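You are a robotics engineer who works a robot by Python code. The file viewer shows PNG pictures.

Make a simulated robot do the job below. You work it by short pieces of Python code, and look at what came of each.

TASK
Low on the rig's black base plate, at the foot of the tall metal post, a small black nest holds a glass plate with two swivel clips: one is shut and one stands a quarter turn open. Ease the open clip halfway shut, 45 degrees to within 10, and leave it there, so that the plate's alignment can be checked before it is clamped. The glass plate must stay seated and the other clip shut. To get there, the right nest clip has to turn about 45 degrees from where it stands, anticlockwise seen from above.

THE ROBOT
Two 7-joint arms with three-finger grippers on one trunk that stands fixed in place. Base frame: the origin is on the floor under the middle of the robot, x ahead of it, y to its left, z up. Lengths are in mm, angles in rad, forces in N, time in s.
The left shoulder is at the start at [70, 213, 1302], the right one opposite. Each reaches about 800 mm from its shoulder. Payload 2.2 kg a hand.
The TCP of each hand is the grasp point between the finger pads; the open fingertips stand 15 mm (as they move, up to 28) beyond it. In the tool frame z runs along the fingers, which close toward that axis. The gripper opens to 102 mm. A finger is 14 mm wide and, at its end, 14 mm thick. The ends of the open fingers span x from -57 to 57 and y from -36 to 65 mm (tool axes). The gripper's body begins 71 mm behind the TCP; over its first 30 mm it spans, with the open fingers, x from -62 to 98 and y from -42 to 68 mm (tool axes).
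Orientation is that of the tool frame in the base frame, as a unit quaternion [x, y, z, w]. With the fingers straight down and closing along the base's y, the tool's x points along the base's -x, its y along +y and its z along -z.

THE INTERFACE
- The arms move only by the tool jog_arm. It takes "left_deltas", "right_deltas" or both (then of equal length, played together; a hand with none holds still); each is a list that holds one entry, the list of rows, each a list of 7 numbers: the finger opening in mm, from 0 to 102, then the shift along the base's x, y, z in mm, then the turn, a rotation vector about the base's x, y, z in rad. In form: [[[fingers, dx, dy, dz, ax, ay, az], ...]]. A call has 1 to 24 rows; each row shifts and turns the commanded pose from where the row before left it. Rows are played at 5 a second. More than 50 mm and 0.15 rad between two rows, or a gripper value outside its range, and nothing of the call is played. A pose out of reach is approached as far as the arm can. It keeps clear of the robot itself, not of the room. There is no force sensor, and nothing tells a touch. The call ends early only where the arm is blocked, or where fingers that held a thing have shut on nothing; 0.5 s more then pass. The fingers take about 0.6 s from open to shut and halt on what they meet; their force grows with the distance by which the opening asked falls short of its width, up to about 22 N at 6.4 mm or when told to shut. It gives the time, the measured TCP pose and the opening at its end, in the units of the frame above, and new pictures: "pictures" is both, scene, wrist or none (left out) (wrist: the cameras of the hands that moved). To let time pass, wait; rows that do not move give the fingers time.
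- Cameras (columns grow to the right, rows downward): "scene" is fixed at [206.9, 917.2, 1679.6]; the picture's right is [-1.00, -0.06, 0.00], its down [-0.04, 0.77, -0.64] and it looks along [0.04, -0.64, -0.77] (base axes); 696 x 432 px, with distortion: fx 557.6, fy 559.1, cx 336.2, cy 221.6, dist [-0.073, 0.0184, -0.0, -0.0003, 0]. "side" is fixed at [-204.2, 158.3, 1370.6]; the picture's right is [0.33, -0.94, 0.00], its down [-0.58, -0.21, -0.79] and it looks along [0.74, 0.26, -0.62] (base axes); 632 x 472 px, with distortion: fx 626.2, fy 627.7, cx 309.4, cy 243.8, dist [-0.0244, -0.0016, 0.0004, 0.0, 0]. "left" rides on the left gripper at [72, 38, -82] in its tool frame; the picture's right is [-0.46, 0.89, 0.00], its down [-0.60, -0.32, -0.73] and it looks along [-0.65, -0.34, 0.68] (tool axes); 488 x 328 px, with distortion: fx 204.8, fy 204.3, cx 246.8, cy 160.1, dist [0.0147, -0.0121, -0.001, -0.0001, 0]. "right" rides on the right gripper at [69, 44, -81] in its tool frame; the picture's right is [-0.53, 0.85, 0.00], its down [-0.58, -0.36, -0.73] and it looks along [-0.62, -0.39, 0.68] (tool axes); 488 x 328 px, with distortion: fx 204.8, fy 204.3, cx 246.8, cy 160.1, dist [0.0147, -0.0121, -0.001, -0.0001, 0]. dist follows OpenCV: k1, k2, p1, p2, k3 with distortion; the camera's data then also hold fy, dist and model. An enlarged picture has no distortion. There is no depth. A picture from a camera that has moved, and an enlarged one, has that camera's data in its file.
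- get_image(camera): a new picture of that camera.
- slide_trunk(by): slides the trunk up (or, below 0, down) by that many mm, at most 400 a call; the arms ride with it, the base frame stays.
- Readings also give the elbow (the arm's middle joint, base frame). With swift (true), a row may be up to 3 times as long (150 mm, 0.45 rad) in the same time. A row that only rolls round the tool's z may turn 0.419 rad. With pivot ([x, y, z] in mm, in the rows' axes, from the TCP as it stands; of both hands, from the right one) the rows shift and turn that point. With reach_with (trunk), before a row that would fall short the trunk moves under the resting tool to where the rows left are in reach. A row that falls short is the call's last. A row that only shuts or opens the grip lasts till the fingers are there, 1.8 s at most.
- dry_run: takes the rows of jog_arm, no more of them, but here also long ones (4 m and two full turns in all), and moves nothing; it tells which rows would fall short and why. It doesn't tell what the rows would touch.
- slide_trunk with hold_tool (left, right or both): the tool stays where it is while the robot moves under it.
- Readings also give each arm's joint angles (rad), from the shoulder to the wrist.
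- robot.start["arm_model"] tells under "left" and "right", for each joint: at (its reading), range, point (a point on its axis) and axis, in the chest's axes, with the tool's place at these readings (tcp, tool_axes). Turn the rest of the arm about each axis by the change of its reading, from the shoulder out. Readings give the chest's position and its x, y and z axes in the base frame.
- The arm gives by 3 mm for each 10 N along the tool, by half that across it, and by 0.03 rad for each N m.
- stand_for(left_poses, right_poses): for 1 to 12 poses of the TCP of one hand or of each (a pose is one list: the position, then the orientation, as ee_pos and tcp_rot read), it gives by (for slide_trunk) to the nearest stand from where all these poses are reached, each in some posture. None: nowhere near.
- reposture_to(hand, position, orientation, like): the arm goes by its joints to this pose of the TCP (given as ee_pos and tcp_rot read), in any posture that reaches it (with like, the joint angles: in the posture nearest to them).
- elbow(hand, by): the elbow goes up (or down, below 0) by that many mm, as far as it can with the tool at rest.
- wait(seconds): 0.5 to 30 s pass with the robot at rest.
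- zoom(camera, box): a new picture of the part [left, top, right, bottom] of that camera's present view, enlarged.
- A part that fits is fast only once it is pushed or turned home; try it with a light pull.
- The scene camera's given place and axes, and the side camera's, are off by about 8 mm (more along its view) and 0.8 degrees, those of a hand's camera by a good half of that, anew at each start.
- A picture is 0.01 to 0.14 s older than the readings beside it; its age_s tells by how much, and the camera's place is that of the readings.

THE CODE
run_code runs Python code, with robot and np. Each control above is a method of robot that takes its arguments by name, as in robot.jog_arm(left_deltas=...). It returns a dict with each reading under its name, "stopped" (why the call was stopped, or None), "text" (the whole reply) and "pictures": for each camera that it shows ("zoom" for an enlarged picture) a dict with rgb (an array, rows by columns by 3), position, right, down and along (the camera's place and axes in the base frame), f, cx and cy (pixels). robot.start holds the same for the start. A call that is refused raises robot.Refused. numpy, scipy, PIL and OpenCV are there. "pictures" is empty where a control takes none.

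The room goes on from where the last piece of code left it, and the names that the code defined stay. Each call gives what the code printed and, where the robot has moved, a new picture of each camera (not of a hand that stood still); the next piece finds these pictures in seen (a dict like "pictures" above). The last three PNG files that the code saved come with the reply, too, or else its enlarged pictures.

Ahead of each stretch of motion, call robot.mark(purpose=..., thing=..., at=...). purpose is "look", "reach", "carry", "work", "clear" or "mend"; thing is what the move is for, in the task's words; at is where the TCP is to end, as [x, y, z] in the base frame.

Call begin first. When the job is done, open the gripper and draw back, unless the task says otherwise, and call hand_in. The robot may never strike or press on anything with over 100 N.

Request:
begin()

```text
The code runs in /workdir/runs/start0.
time_s: 0.0
left_ee_pos: [341.9, 354.8, 965.6]
left_tcp_rot: [0.0, 1.0, -0.001, 0.0]
left_width: 99.7
left_joint angles: [-0.052, 1.049, -0.08, 2.136, 1.058, -1.735, 0.531]
left_elbow: [90.7, 475.5, 1149.6]
right_ee_pos: [345.6, 52.2, 947.7]
right_tcp_rot: [0.0, 1.0, 0.0, 0.0]
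right_width: 99.7
right_joint angles: [0.625, 0.024, -1.091, 1.791, 0.621, -2.009, 1.292]
right_elbow: [258.5, -196.6, 1063.8]
trunk travel left (down, up): [-839.0, 101.0]
chest position: [-0.3, -0.1, 1301.5]
chest axes: [[1.0, 0.0, 0.0], [0.0, 1.0, 0.0], [0.0, 0.0, 1.0]]
at 0 s; pictures: scene, right, left, side
```

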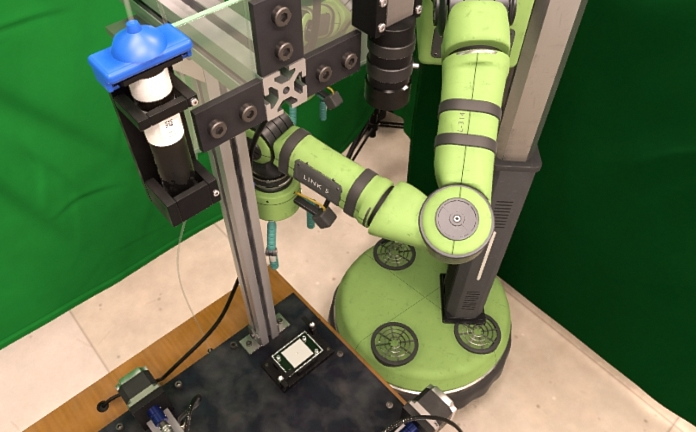

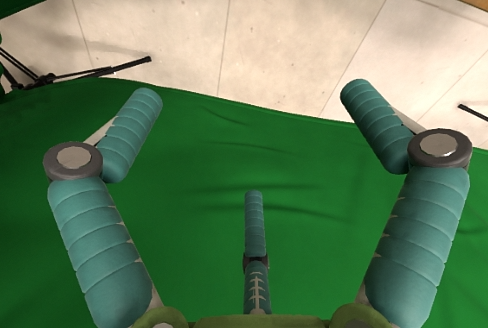

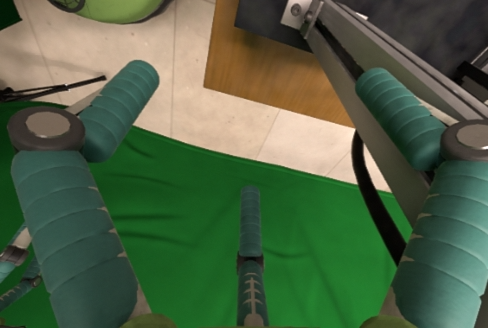

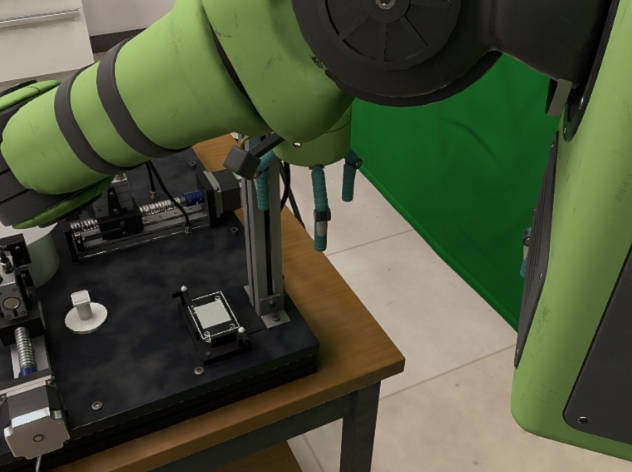

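```python
from PIL import Image
import json
print(robot.start.keys())
print(robot.start['arm_model'])
z1=robot.zoom(camera='scene',box=[255,310,345,395])
z2=robot.zoom(camera='side',box=[165,275,265,375])
for n,z in (('z1',z1),('z2',z2)):
    p=z['pictures']['zoom']
    print({k:v for k,v in p.items() if k!='rgb'}, p['rgb'].shape)
    Image.fromarray(p['rgb']).save(n+'.png')
print(z1['text'])
for k,p in robot.start['pictures'].items(): print(k,{k:v for k,v in p.items() if k!='rgb'})
```

```text
dict_keys(['stopped', 'text', 'time_s', 'left_ee_pos', 'left_tcp_rot', 'left_width', 'left_joint angles', 'left_elbow', 'right_ee_pos', 'right_tcp_rot', 'right_width', 'right_joint angles', 'right_elbow', 'trunk travel left (down, up)', 'chest position', 'chest axes', 'pictures', 'arm_model'])
{'left': {'at': [-0.05271, 1.04964, -0.08029, 2.13698, 1.05697, -1.73556, 0.53041], 'range': [[-1.15192, 2.96706], [-0.40143, 2.56563], [-2.56563, 2.56563], [0.03491, 2.51327], [-2.86234, 2.86234], [-2.00713, 2.00713], [-3.00197, 3.00197]], 'point': [[70.0, 146.2, 0.0], [70.0, 213.3, 0.0], [67.6, 291.7, -45.0], [90.6, 473.7, -153.4], [181.1, 449.7, -152.8], [342.2, 355.2, -121.7], [342.2, 355.2, -176.7]], 'axis': [[0.0, -1.0, 0.0], [0.9986, 0.0, -0.0526], [0.0262, -0.8673, 0.4972], [-0.1255, -0.4963, -0.8591], [-0.851, 0.4989, -0.1639], [-0.5058, -0.8627, 0.0001], [0.0001, 0.0001, 1.0]], 'slides': [False, False, False, False, False, False, False], 'tcp': [342.1, 355.2, -335.2], 'tool_axes': [[-1.0, -0.0001, 0.0001], [-0.0001, 1.0, -0.0001], [-0.0001, -0.0001, -1.0]]}, 'right': {'at': [0.6243, 0.02374, -1.08996, 1.79141, 0.62151, -2.00957, 1.29085], 'range': [[-1.15192, 2.96706], [-0.40143, 2.56563], [-2.56563, 2.56563], [0.03491, 2.51327], [-2.86234, 2.86234], [-2.00713, 2.00713], [-3.00197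, 3.00197]], 'point': [[70.0, -146.2, 0.0], [70.0, -213.3, 0.0], [122.9, -215.4, -73.4], [257.4, -195.0, -237.3], [298.5, -112.5, -220.7], [345.9, 52.2, -140.3], [345.9, 52.2, -195.3]], 'axis': [[0.0, -1.0, 0.0], [-0.8113, 0.0, -0.5846], [0.5844, -0.0237, -0.8111], [0.7129, -0.4624, 0.5272], [0.2502, 0.8701, 0.4247], [0.961, -0.2764, 0.0], [0.0, -0.0002, -1.0]], 'slides': [False, False, False, False, False, False, False], 'tcp': [345.9, 52.2, -353.8], 'tool_axes': [[-1.0, 0.0001, 0.0], [0.0001, 1.0, -0.0002], [0.0, -0.0002, -1.0]]}}
{'position': array([ 206.9,  917.2, 1679.6]), 'right': array([-0.9984, -0.056 ,  0.    ]), 'down': array([-0.0431,  0.7684, -0.6386]), 'along': array([ 0.0358, -0.6376, -0.7696]), 'f': 2811.4, 'cx': 531.8, 'cy': -445.2, 'age_s': 0.106} (434, 696, 3)
{'position': array([-204.2,  158.3, 1370.6]), 'right': array([ 0.3319, -0.9433,  0.    ]), 'down': array([-0.5837, -0.2054, -0.7855]), 'along': array([ 0.741 ,  0.2607, -0.6188]), 'f': 2957.0, 'cx': 762.4, 'cy': -146.9, 'age_s': 0.125} (472, 632, 3)
5.04 times; it has an f, cx and cy of its own
scene {'position': array([ 206.9,  917.2, 1679.6]), 'right': array([-0.9984, -0.056 ,  0.    ]), 'down': array([-0.0431,  0.7684, -0.6386]), 'along': array([ 0.0358, -0.6376, -0.7696]), 'f': 557.6, 'cx': 336.2, 'cy': 221.6, 'fy': 559.1, 'dist': array([-0.073 ,  0.0184, -0.    , -0.0003,  0.    ]), 'model': 'radial', 'age_s': 0.106}
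right {'position': array([ 276.8,   96.5, 1029.5]), 'right': array([5.351e-01, 8.449e-01, 7.000e-04]), 'down': array([ 0.5754, -0.365 ,  0.7319]), 'along': array([ 0.6186, -0.3912, -0.6814]), 'f': 204.8, 'cx': 246.8, 'cy': 160.1, 'fy': 204.3, 'dist': array([ 0.0147, -0.0121, -0.001 , -0.0001,  0.    ]), 'model': 'radial', 'age_s': 0.038}
left {'position': array([ 270.9,  393. , 1047.7]), 'right': array([ 0.4657,  0.8849, -0.001 ]), 'down': array([ 0.6028, -0.3164,  0.7324]), 'along': array([ 0.6478, -0.3417, -0.6809]), 'f': 204.8, 'cx': 246.8, 'cy': 160.1, 'fy': 204.3, 'dist': array([ 0.0147, -0.0121, -0.001 , -0.0001,  0.    ]), 'model': 'radial', 'age_s': 0.049}
side {'position': array([-204.2,  158.3, 1370.6]), 'right': array([ 0.3319, -0.9433,  0.    ]), 'down': array([-0.5837, -0.2054, -0.7855]), 'along': array([ 0.741 ,  0.2607, -0.6188]), 'f': 626.2, 'cx': 309.4, 'cy': 243.8, 'fy': 627.7, 'dist': array([-0.0244, -0.0016,  0.0004,  0.    ,  0.    ]), 'model': 'radial', 'age_s': 0.125}
at 0 s; pictures: z1.png, z2.png
```

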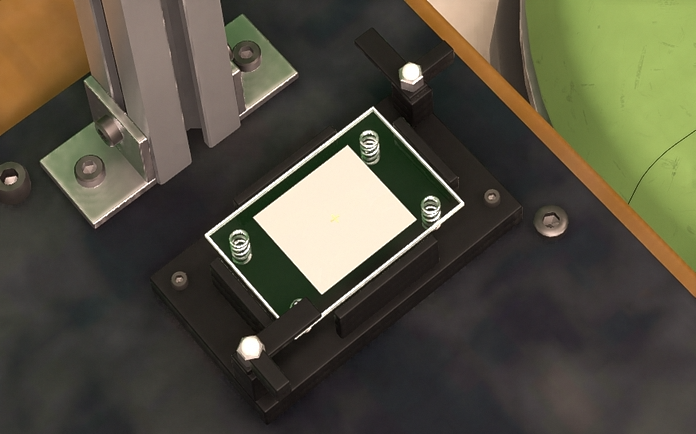

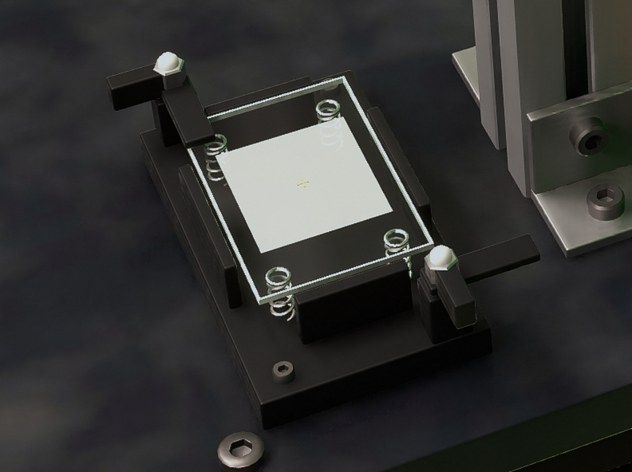

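```python
def ray(p,u,v):
    d=p['along']+p['right']*(u-p['cx'])/p['f']+p['down']*(v-p['cy'])/p.get('fy',p['f'])
    return np.array(p['position']),d/np.linalg.norm(d)
def tri(*rs):
    A=np.zeros((3,3));b=np.zeros(3)
    for o,d in rs:
        M=np.eye(3)-np.outer(d,d);A+=M;b+=M@o
    x=np.linalg.solve(A,b)
    return x,[round(float(np.linalg.norm(np.cross(x-o,d))),1) for o,d in rs]
def onz(p,u,v,z):
    o,d=ray(p,u,v);return o+d*(z-o[2])/d[2]
P1=z1['pictures']['zoom'];P2=z2['pictures']['zoom']
for n,a,b in [('nutopen',(411,74),(440,257)),('nutshut',(250,347),(168,63)),('glass',(374,108),(435,244)),('glass',(464,203),(260,298)),('glass',(206,236),(343,76)),('scr',(492,196),(284,369)),('scr2',(551,220),(240,448)),('mid',(335,218),(303,184))]:
    print(n,tri(ray(P1,*a),ray(P2,*b)))
def gam(im,g=0.55): return (255*(im/255.)**g).astype(np.uint8)
z3=robot.zoom(camera='scene',box=[290,313,335,345])
z4=robot.zoom(camera='side',box=[222,312,272,352])
for n,z in (('z3',z3),('z4',z4)):
    p=z['pictures']['zoom']
    print({k:v for k,v in p.items() if k!='rgb'}, p['rgb'].shape)
    Image.fromarray(gam(p['rgb'])).save(n+'.png')
```

```text
nutopen (array([281.20852826, 424.09394927, 800.01672714]), [5.5, 5.5])
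nutshut (array([325.62542248, 528.65732288, 799.95818947]), [5.1, 5.1])
glass (array([294.14328554, 432.33943079, 789.41549673]), [5.7, 5.7])
glass (array([259.84889865, 467.71371745, 790.24234034]), [5.8, 5.8])
glass (array([346.86305008, 484.88273397, 789.68474767]), [5.3, 5.3])
scr (array([250.82234859, 457.50637665, 775.92940867]), [5.5, 5.5])
scr2 (array([229.84040033, 460.85017509, 766.28552347]), [5.5, 5.5])
mid (array([303.27559909, 475.98921655, 789.82622581]), [5.1, 5.1])
{'position': array([ 206.9,  917.2, 1679.6]), 'right': array([-0.9984, -0.056 ,  0.    ]), 'down': array([-0.0431,  0.7684, -0.6386]), 'along': array([ 0.0358, -0.6376, -0.7696]), 'f': 7499.4, 'cx': 668.0, 'cy': -1228.2, 'age_s': 0.106} (434, 696, 3)
{'position': array([-204.2,  158.3, 1370.6]), 'right': array([ 0.3319, -0.9433,  0.    ]), 'down': array([-0.5837, -0.2054, -0.7855]), 'along': array([ 0.741 ,  0.2607, -0.6188]), 'f': 7395.5, 'cx': 1053.5, 'cy': -803.5, 'age_s': 0.125} (472, 632, 3)
at 0 s; pictures: z3.png, z4.png
```

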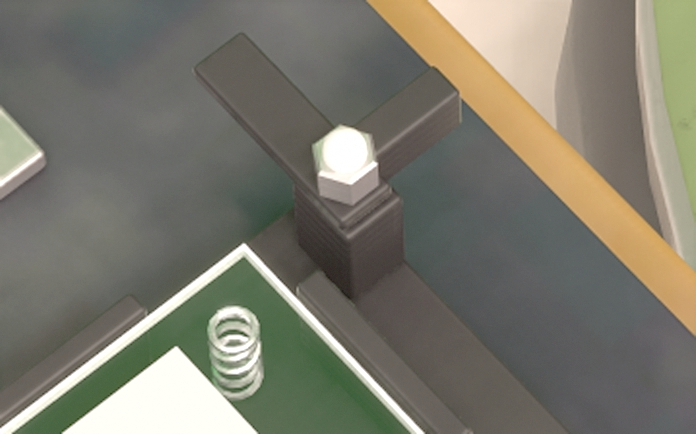

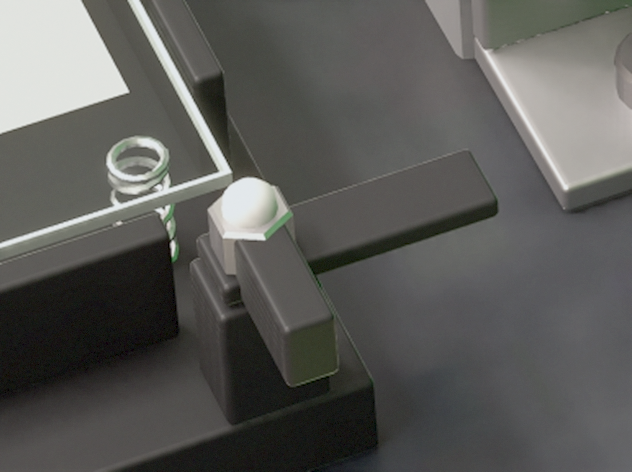

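```python
P3=z3['pictures']['zoom'];P4=z4['pictures']['zoom']
for n,a,b in [('nut',(346,150),(249,204)),('tongue tip corner A',(244,33),(497,203)),('tongue tip corner B',(194,68),(469,151)),('handle top tip A',(436,67),(333,315)),('handle top tip B',(460,92),(284,333)),('handle bot B',(461,121),(289,386)),('glasscorner',(244,246),(229,175))]:
    print(n,tri(ray(P3,*a),ray(P4,*b)))
z5=robot.zoom(camera='scene',box=[60,0,460,250])
z6=robot.zoom(camera='side',box=[150,100,400,390])
z7=robot.zoom(camera='scene',box=[180,180,400,400])
for n,z in (('z5',z5),('z6',z6),('z7',z7)):
    p=z['pictures']['zoom']
    print({k:v for k,v in p.items() if k in('f','cx','cy')}, p['rgb'].shape)
    Image.fromarray(gam(p['rgb'],0.8)).resize((p['rgb'].shape[1]*2,p['rgb'].shape[0]*2),Image.LANCZOS).save(n+'.png')
```

```text
nut (array([281.08733412, 423.64214311, 800.81821954]), [5.3, 5.3])
tongue tip corner A (array([296.86888724, 402.19896103, 792.92042355]), [5.3, 5.3])
tongue tip corner B (array([303.0404155 , 408.00611051, 792.9682621 ]), [5.2, 5.2])
handle top tip A (array([270.39487454, 409.53689043, 799.39960477]), [5.6, 5.6])
handle top tip B (array([266.74562971, 413.28354399, 799.27371734]), [5.3, 5.3])
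handle bot B (array([266.75074773, 413.22047114, 791.31380052]), [5.2, 5.2])
glasscorner (array([294.19091199, 432.60156807, 789.57074261]), [5.2, 5.2])
{'f': 945.7, 'cx': 482.1, 'cy': 385.3} (434, 696, 3)
{'f': 1019.6, 'cx': 372.2, 'cy': 234.3} (472, 632, 3)
{'f': 1091.0, 'cx': 439.6, 'cy': 81.6} (434, 696, 3)
at 0 s; pictures: z5.png, z6.png, z7.png
```

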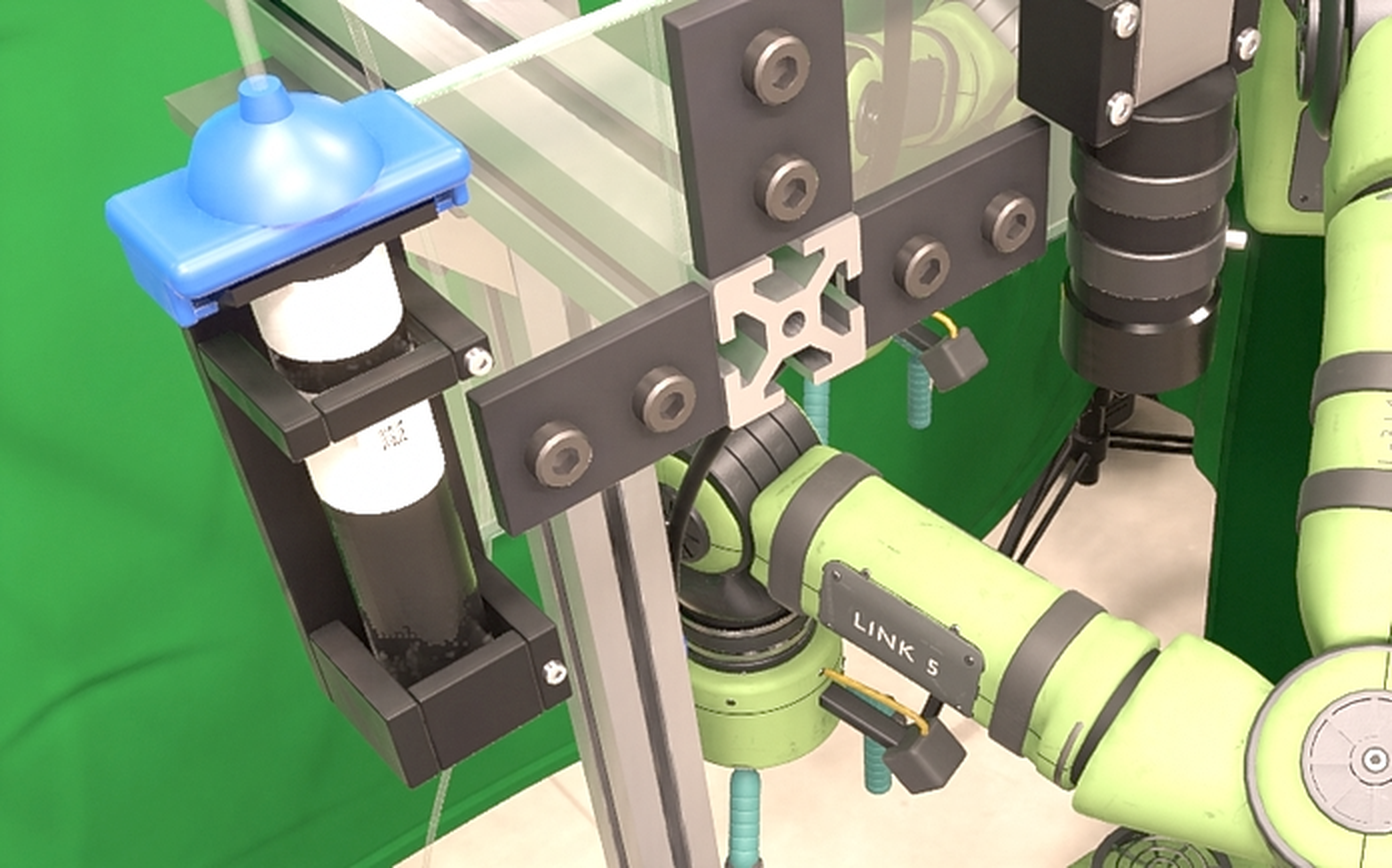

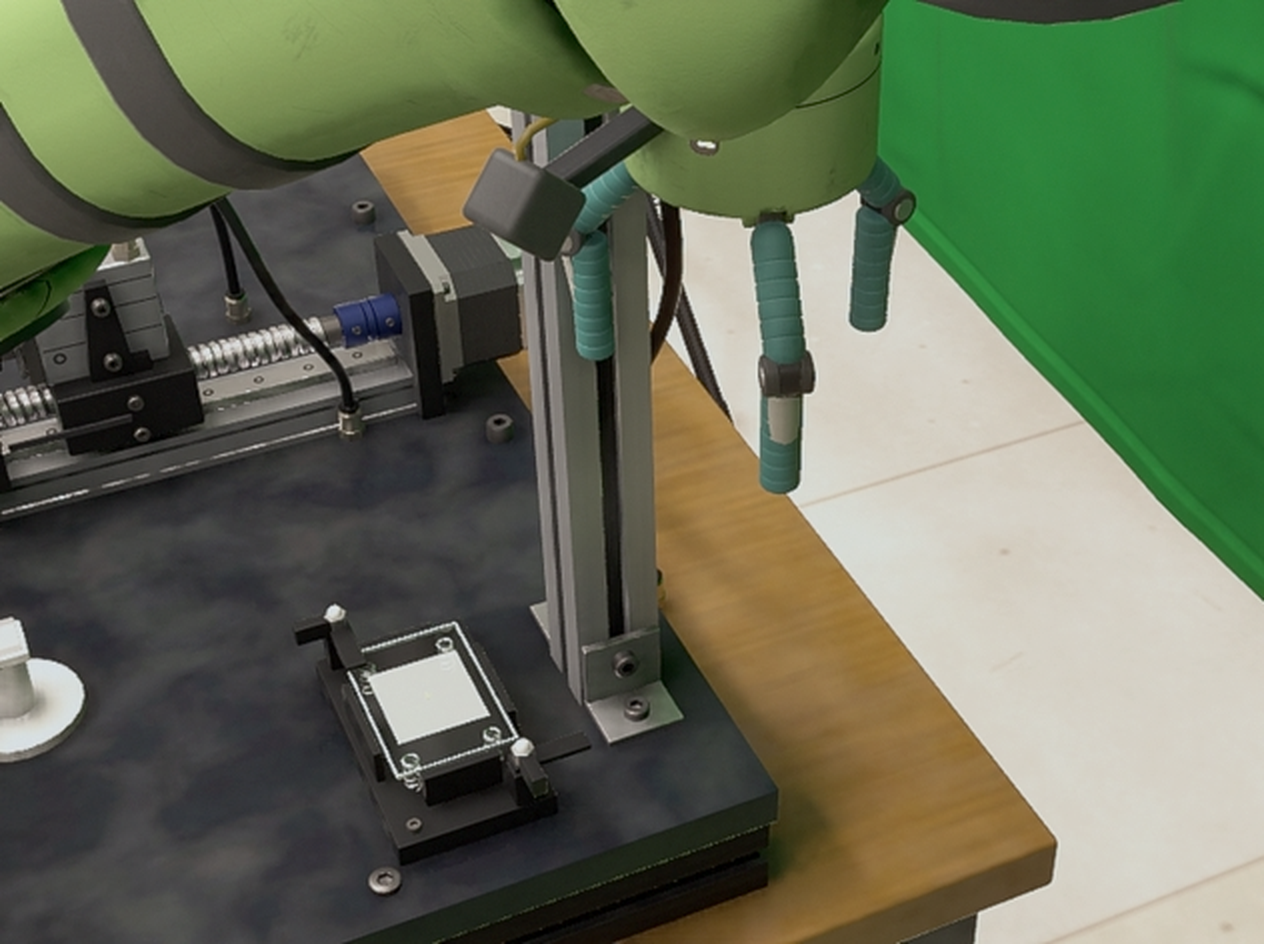

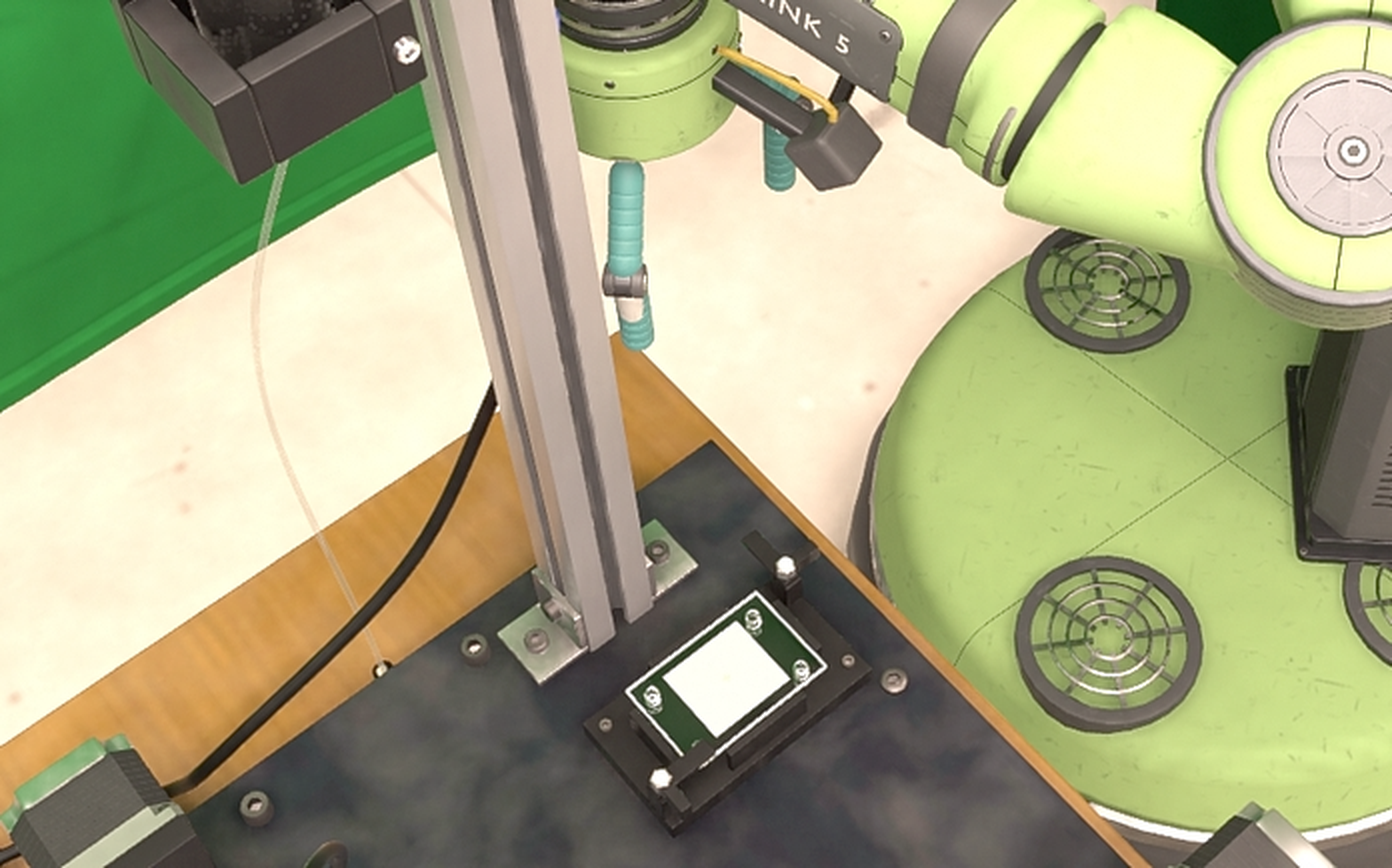

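```python
P6=z6['pictures']['zoom'];P7=z7['pictures']['zoom'];P5=z5['pictures']['zoom']
piv=np.array([281.1,423.6,0]);a0=np.radians(45.3)
U=np.array([np.cos(a0),np.sin(a0),0]);V=np.array([-np.sin(a0),np.cos(a0),0])
def uv(x): return np.round([(x-piv)@U,(x-piv)@V,x[2]],1)
for n,a,b in [('bracket corner',(298,75),(566,251)),('post corner',(240,127),(524,198))]:
    x,e=tri(ray(P1,*a),ray(P2,*b));print(n,x,e,uv(x))
for a in [(161,184),(240,127),(96,226),(41,160),(243,14)]:
    x=onz(P1,*a,765);print(a,x,uv(x))
def proj(p,x):
    d=np.array(x)-p['position'];z=d@p['along']
    return np.array([p['cx']+p['f']*(d@p['right'])/z,p['cy']+p.get('fy',p['f'])*(d@p['down'])/z])
T=np.array(robot.start['left_ee_pos'])
for n,az in (('A',90),('B',210),('C',-30)):
    x=T+[57*np.cos(np.radians(az)),57*np.sin(np.radians(az)),-13]
    print(n,x,proj(P6,x)*2,proj(P7,x)*2)
print(tri(ray(P6,596/2,348/2),ray(P7,637/2,338/2)))
print(tri(ray(P6,779/2,480/2),ray(P7,780/2,180/2)))
print(uv(T))
za=robot.zoom(camera='side',box=[285,185,365,260])
zb=robot.zoom(camera='left',box=[200,0,488,200])
zc=robot.zoom(camera='scene',box=[225,100,345,280])
for n,z in (('za',za),('zb',zb),('zc',zc)):
    p=z['pictures']['zoom']
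    print({k:v for k,v in p.items() if k in('f','cx','cy')}, p['rgb'].shape)
    Image.fromarray(gam(p['rgb'],0.8)).resize((p['rgb'].shape[1]*2,p['rgb'].shape[0]*2),Image.LANCZOS).save(n+'.png')
```

```text
bracket corner [325.16784063 407.52727395 765.24894643] [5.3, 5.3] [ 19.6 -42.6 765.2]
post corner [344.08163098 428.2843533  761.82500429] [5.0, 5.0] [ 47.6 -41.5 761.8]
(161, 184) [365.09430031 457.91202725 765.        ] [ 83.5 -35.6 765. ]
(240, 127) [339.73603145 433.86248383 765.        ] [ 48.5 -34.5 765. ]
(96, 226) [385.71524999 475.33470952 765.        ] [110.4 -38.  765. ]
(41, 160) [409.38491448 450.94776363 765.        ] [109.7 -71.9 765. ]
(243, 14) [344.33559197 387.28093335 765.        ] [ 18.7 -70.5 765. ]
A [341.9 411.8 952.6] [582.59619564 349.81499691] [617.13216783 335.71310772]
B [292.53655198 326.3        952.6       ] [763.84037755 480.41992579] [757.45620136 178.35423987]
C [391.26344802 326.3        952.6       ] [851.77596516 321.24506037] [529.80019362 168.45003281]
(array([337.14405055, 408.5305986 , 953.38177142]), [4.9, 4.9])
(array([286.10976292, 322.87896864, 954.19132786]), [5.1, 5.1])
[ -6.1 -91.6 965.6]
{'f': 3952.5, 'cx': 217.5, 'cy': 370.5} (472, 632, 3)
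{'f': 328.8, 'cx': 83.7, 'cy': 262.4} (327, 488, 3)
{'f': 1341.6, 'cx': 471.9, 'cy': 293.5} (434, 696, 3)
at 0 s; pictures: za.png, zb.png, zc.png
```

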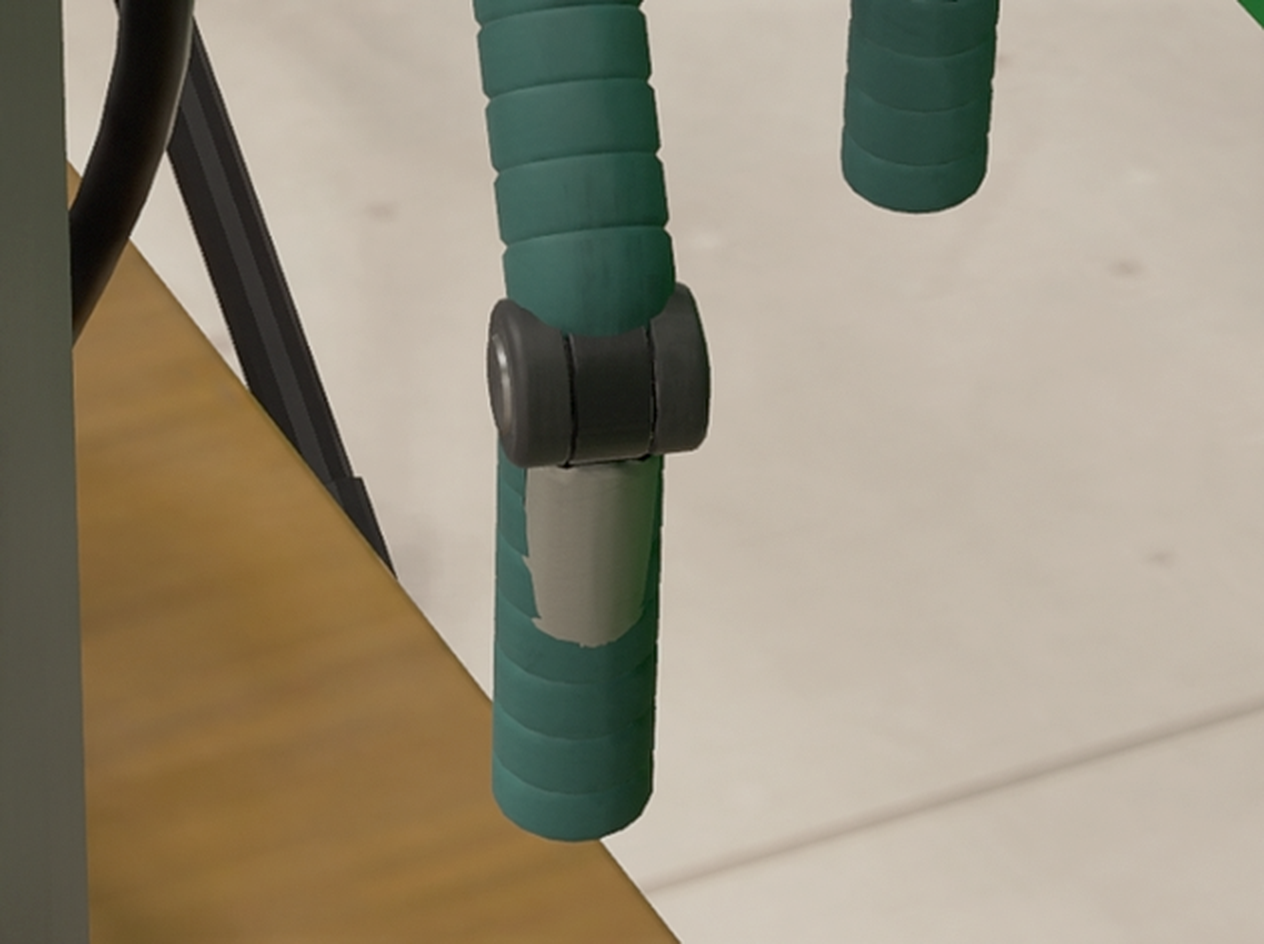

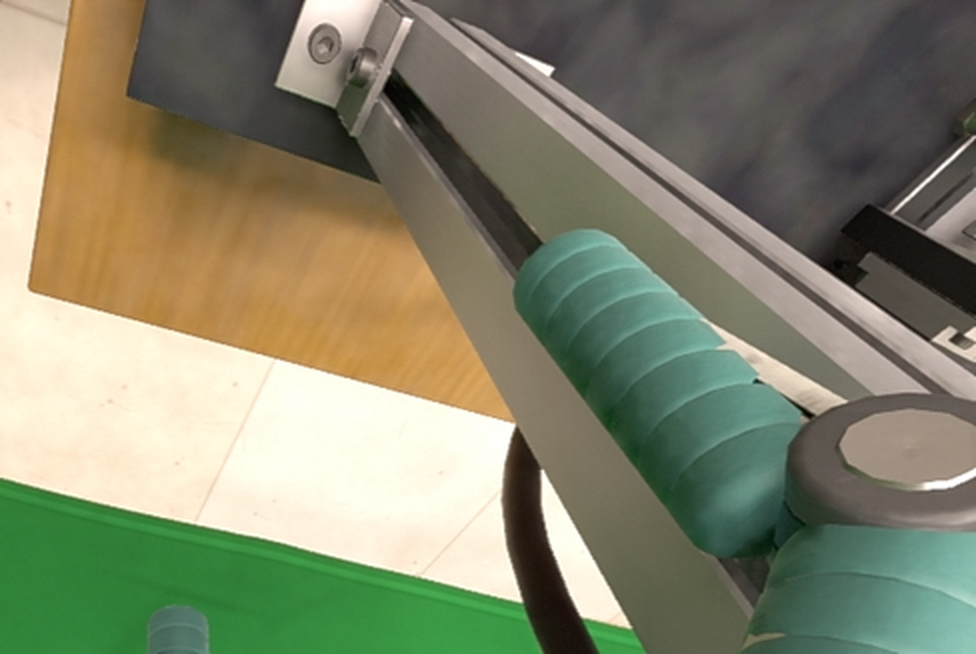

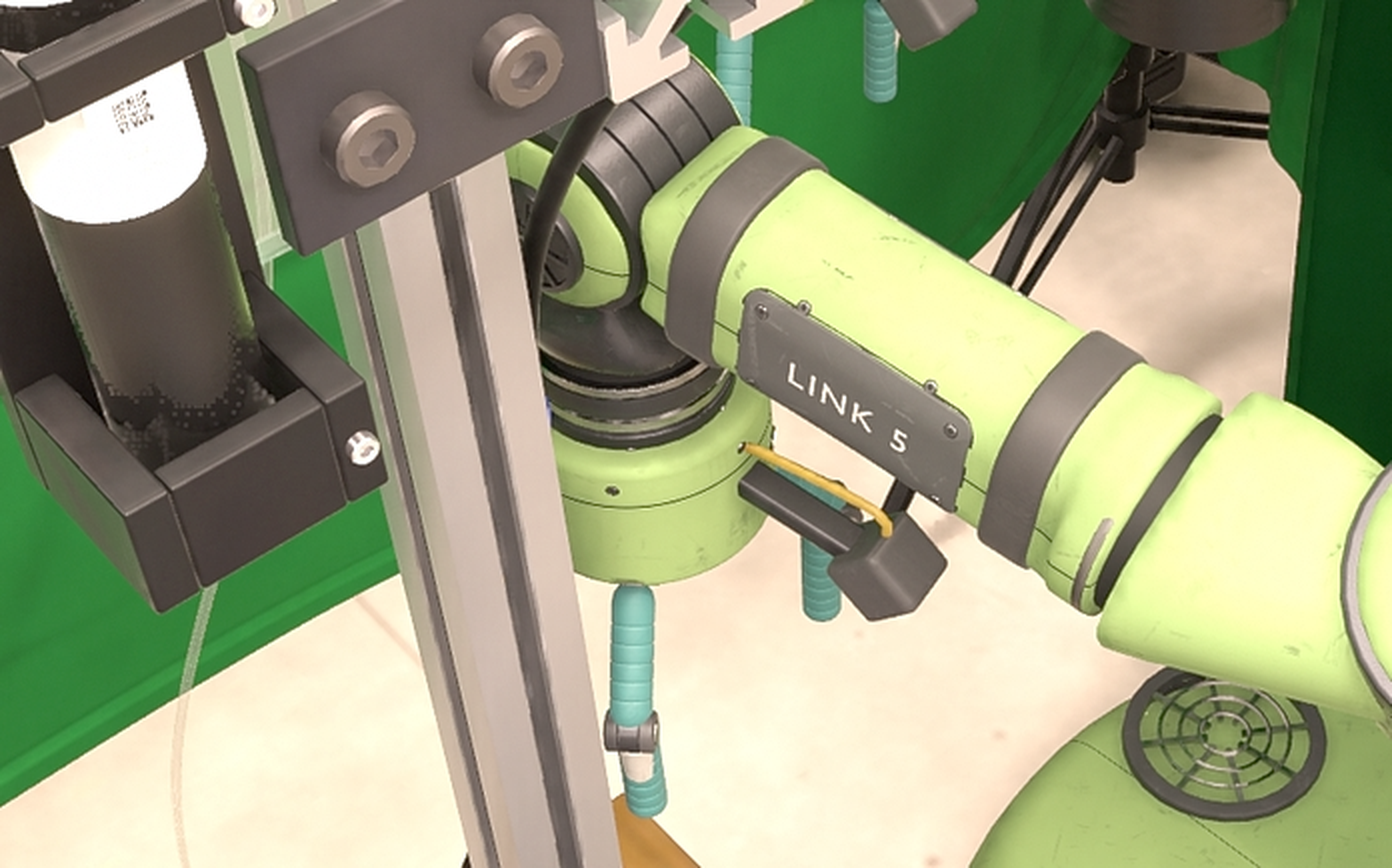

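```python
from scipy.spatial.transform import Rotation as R
pivT=np.array([286.6,427.0,0])
hover=pivT-13*U+22*V+np.array([0,0,852.])
print(hover)
N=10
s=np.linspace(0,1,N+1);e=3*s**2-2*s**3
ez=np.clip(s,0,1);ez=(3*ez**2-2*ez**3)**1.3
pts=np.array([np.r_[(T+(hover-T)*a-10*np.sin(np.pi*a)*U)[:2],T[2]+(hover[2]-T[2])*b] for a,b in zip(e,ez)])
yaw=np.radians(-15)*e
rows=[[0,*map(float,pts[i+1]-pts[i]),0,0,float(yaw[i+1]-yaw[i])] for i in range(N)]
print(np.round(rows,2))
print(robot.dry_run(left_deltas=[rows+[[0,0,0,-35,0,0,0],[0,5,-20,0,0,0,0.8]]])['text'])
```

```text
[261.81828044 433.2342903  852.        ]
[[ 0.000e+00 -2.860e+00  1.570e+00 -1.090e+00  0.000e+00  0.000e+00
  -1.000e-02]
 [ 0.000e+00 -7.730e+00  4.300e+00 -4.900e+00  0.000e+00  0.000e+00
  -2.000e-02]
 [ 0.000e+00 -1.113e+01  6.600e+00 -9.500e+00  0.000e+00  0.000e+00
  -3.000e-02]
 [ 0.000e+00 -1.276e+01  8.780e+00 -1.374e+01  0.000e+00  0.000e+00
  -4.000e-02]
 [ 0.000e+00 -1.260e+01  1.085e+01 -1.690e+01  0.000e+00  0.000e+00
  -4.000e-02]
 [ 0.000e+00 -1.111e+01  1.236e+01 -1.849e+01  0.000e+00  0.000e+00
  -4.000e-02]
 [ 0.000e+00 -9.020e+00  1.256e+01 -1.816e+01  0.000e+00  0.000e+00
  -4.000e-02]
 [ 0.000e+00 -6.810e+00  1.097e+01 -1.569e+01  0.000e+00  0.000e+00
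  -3.000e-02]
 [ 0.000e+00 -4.450e+00  7.620e+00 -1.100e+01  0.000e+00  0.000e+00
  -2.000e-02]
 [ 0.000e+00 -1.620e+00  2.820e+00 -4.120e+00  0.000e+00  0.000e+00
  -1.000e-02]]
every row is in reach
at 0 s; pictures: scene, side
```

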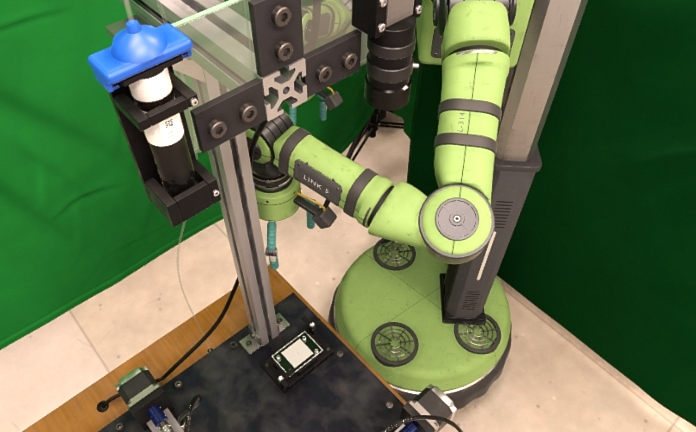

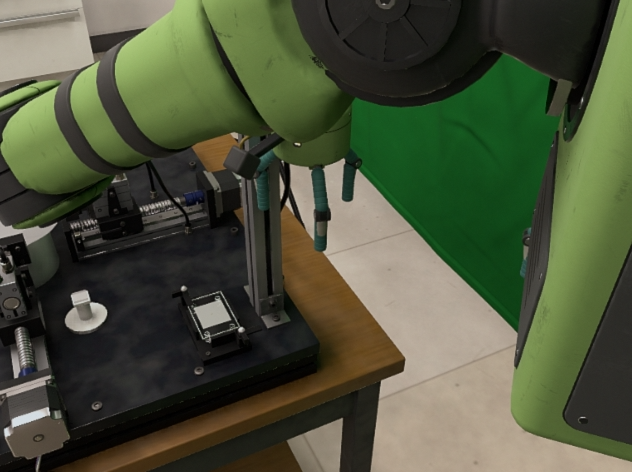

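```python
robot.mark(purpose='reach',thing='right nest clip',at=[float(hover[0]),float(hover[1]),818.])
r=robot.jog_arm(left_deltas=[rows])
print(r['text'])
def shots(specs,g=0.6,k=2):
    out={}
    for n,c,b in specs:
        p=robot.zoom(camera=c,box=b)['pictures']['zoom'];out[n]=p
        print(n,{kk:v for kk,v in p.items() if kk in('f','cx','cy')}, p['rgb'].shape)
        Image.fromarray(gam(p['rgb'],g)).resize((p['rgb'].shape[1]*k,p['rgb'].shape[0]*k),Image.LANCZOS).save(n+'.png')
    return out
S=shots([('a1','scene',[280,290,360,350]),('a2','side',[190,290,280,360]),('a3','left',[130,0,370,160])])
```

```text
time_s: 2.8
left_ee_pos: [262.5, 433.6, 852.6]
left_tcp_rot: [0.131, 0.991, -0.001, 0.0]
left_width: 0.0
left_joint angles: [-0.646, 1.047, 0.159, 1.944, 0.958, -1.26, -0.007]
left_elbow: [3.2, 477.1, 1166.0]
right_ee_pos: [345.5, 52.2, 947.7]
right_tcp_rot: [0.0, 1.0, 0.0, 0.0]
right_width: 99.7
right_joint angles: [0.625, 0.024, -1.091, 1.791, 0.621, -2.011, 1.292]
right_elbow: [258.5, -196.6, 1063.8]
left joints allow a turn about the tool's z of: [3.316, -4.538]
trunk travel left (down, up): [-839.0, 101.0]
chest position: [-0.3, 0.0, 1301.5]
chest axes: [[1.0, 0.0, 0.0], [0.0, 1.0, -0.0001], [0.0, 0.0001, 1.0]]
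a1 {'f': 4013.3, 'cx': 465.0, 'cy': -491.6} (434, 696, 3)
a2 {'f': 4224.7, 'cx': 818.6, 'cy': -310.9} (472, 632, 3)
a3 {'f': 417.9, 'cx': 237.4, 'cy': 326.6} (327, 488, 3)
at 3 s; pictures: scene, left, side, a1.png, a2.png, a3.png
```

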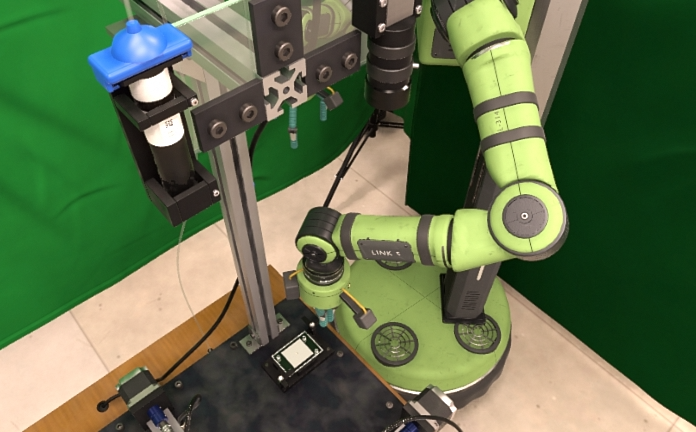

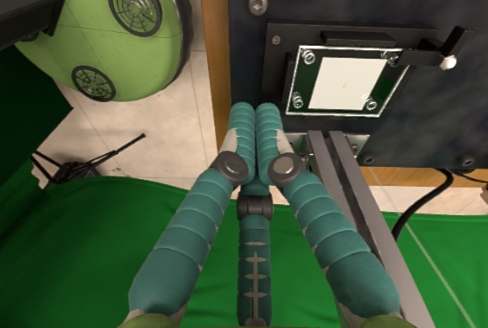

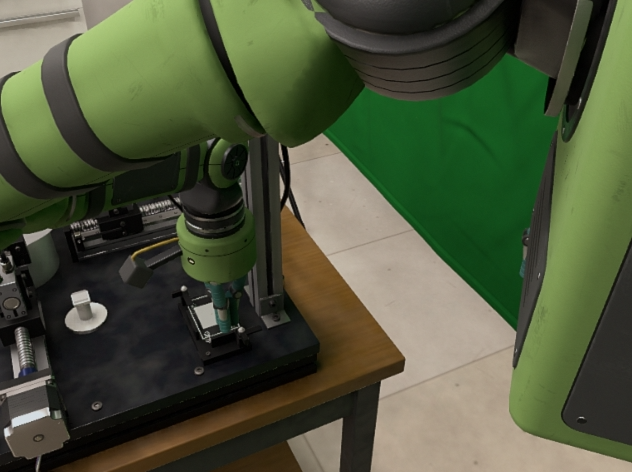

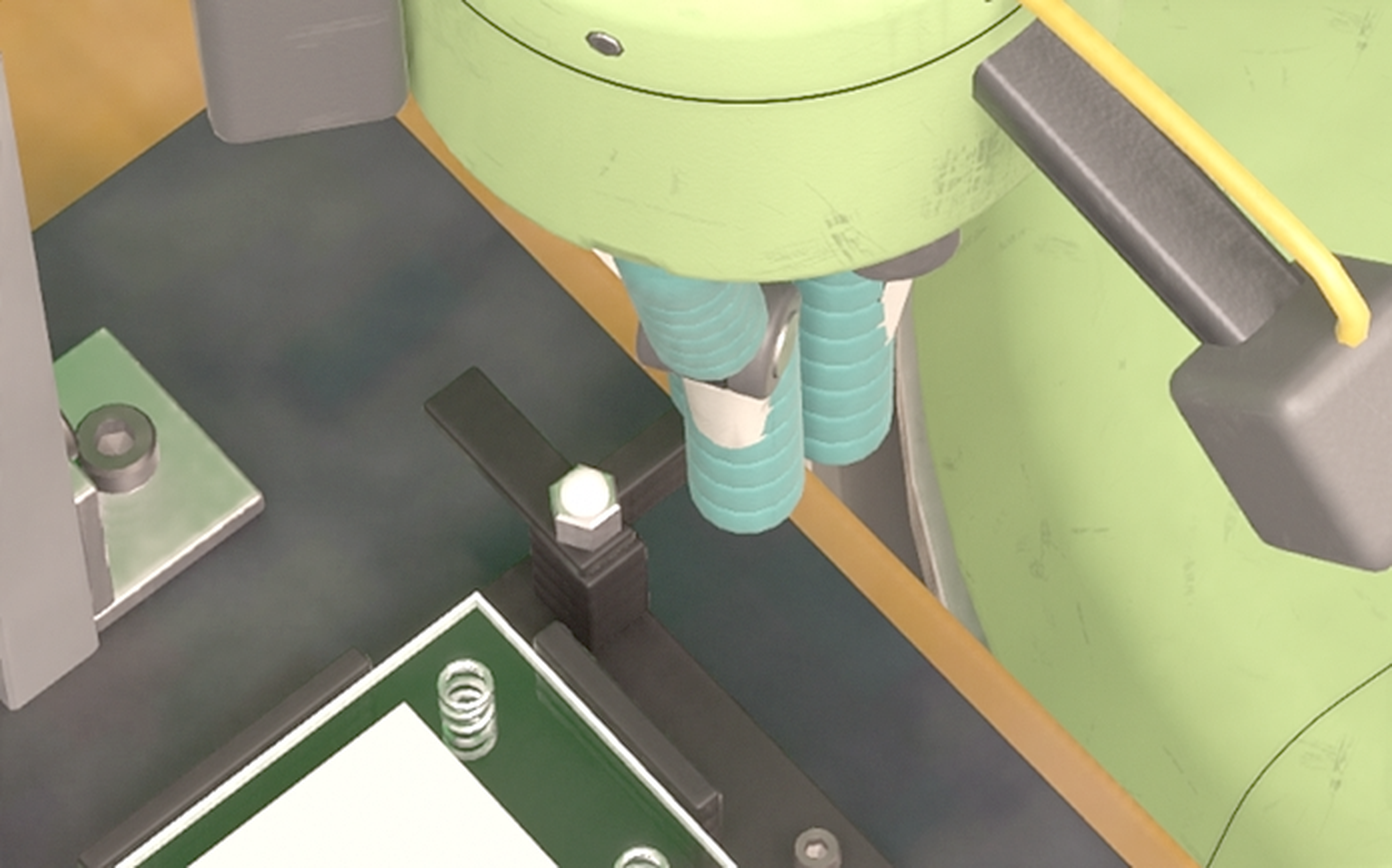

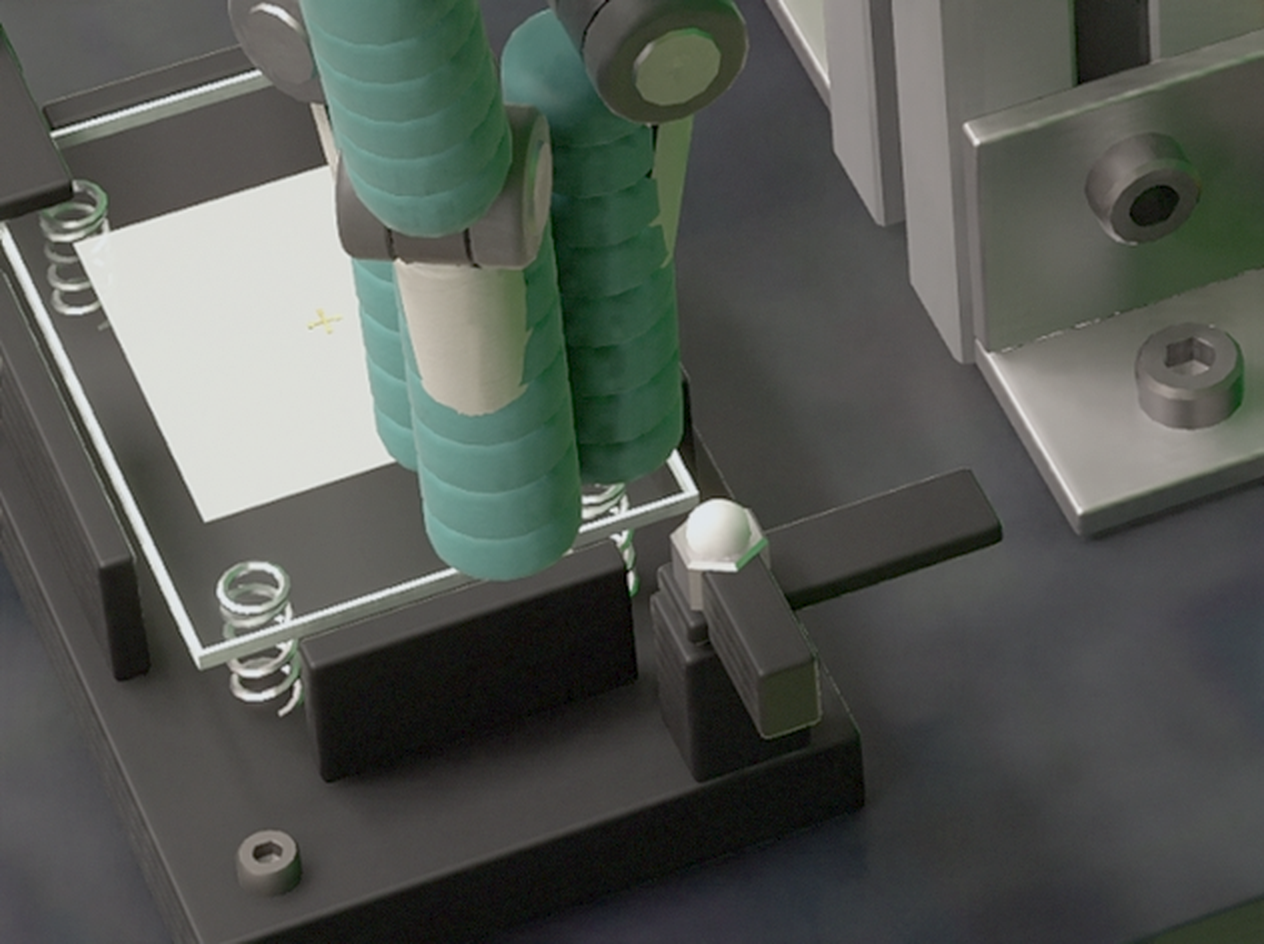

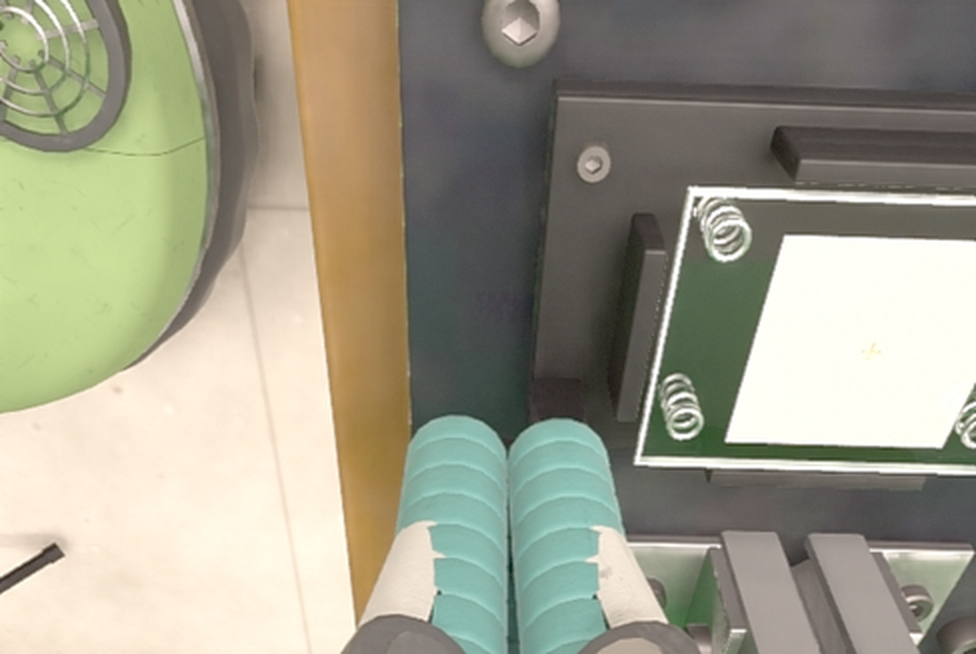

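```python
from PIL import ImageDraw
B,eB=tri(ray(S['a1'],836/2,416/2),ray(S['a2'],502/2,524/2));print(B,eB,uv(B))
# local per-camera shift so the rays meet at the nut
X=np.array([281.087,423.642,800.818])
def shift(p,u,v):
    o,d=ray(p,u,v);return X-(o+d*((X-o)@d))
sh={'scene':shift(P3,346,150),'side':shift(P4,249,204)};print(sh)
def cor(p,c):
    q=dict(p);q['position']=p['position']+sh[c];return q
a1=cor(S['a1'],'scene');a2=cor(S['a2'],'side')
A_=onz(a1,746/2,483.5/2,B[2]);C_=onz(a2,607/2,428/2,B[2])
cen=(A_+B+C_)/3
print(uv(A_),uv(B),uv(C_),uv(cen),np.array(r['left_ee_pos'])-cen)
for x in [(270.39,409.54,799.4),(266.75,413.28,799.3),(296.87,402.2,792.9),(303.04,408.0,793)]: print(uv(np.array(x)))
def clipmodel(th):
    Rz=R.from_euler('z',th,degrees=True).as_matrix();u=Rz@U;v=Rz@V;Z=np.array([0,0,1.])
    L=[]
    for z in (799.4,791.3): L.append([piv+a*u+b*v+z*Z for a,b in [(-4,-2.6),(-17.5,-2.6),(-17.5,2.6),(-4,2.6)]])
    L.append([piv+a*u+b*v+793*Z for a,b in [(-4.2,4),(-4.2,-26.5),(4.2,-26.5),(4.2,4),(-4.2,4)]])
    L.append([piv+775*Z,piv+804*Z])
    return L
def circ(c,r=7): return [c+r*np.array([np.cos(t),np.sin(t),0]) for t in np.linspace(0,2*np.pi,40)]
def draw(p,L,name,k=2):
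    im=Image.fromarray(gam(p['rgb'],0.6)).resize((p['rgb'].shape[1]*k,p['rgb'].shape[0]*k),Image.LANCZOS);d=ImageDraw.Draw(im)
    for l in L: d.line([tuple(proj(p,x)*k) for x in l],fill=(255,0,0),width=1)
    im.save(name)
L=clipmodel(0)+[circ(c) for c in (A_,B,C_)]
draw(a1,L,'o1.png');draw(a2,L,'o2.png')
# hand camera cross-check on glass corners
for px in [(637,464),(690,187)]: print(onz(S['a3'],px[0]/2,px[1]/2,789.6))
```

```text
[249.62944135 428.17250316 830.53318698] [5.5, 5.5] [-18.9  25.6 830.5]
{'scene': array([ 3.93272255, -3.01795379,  1.99451024]), 'side': array([-3.93334808,  3.01781465, -1.99481103])}
[ -4.9  25.4 830.5] [-18.9  25.6 830.5] [-11.8  13.  830.5] [-11.9  21.3 830.5] [ 4.89710338  3.43275841 22.06681302]
[-17.5  -2.3 799.4]
[-17.4   2.9 799.3]
[ -4.1 -26.3 792.9]
[  4.3 -26.6 793. ]
[299.47001158 445.80118202 789.6       ]
[261.76460288 482.09269825 789.6       ]
at 3 s; pictures: o1.png, o2.png
```

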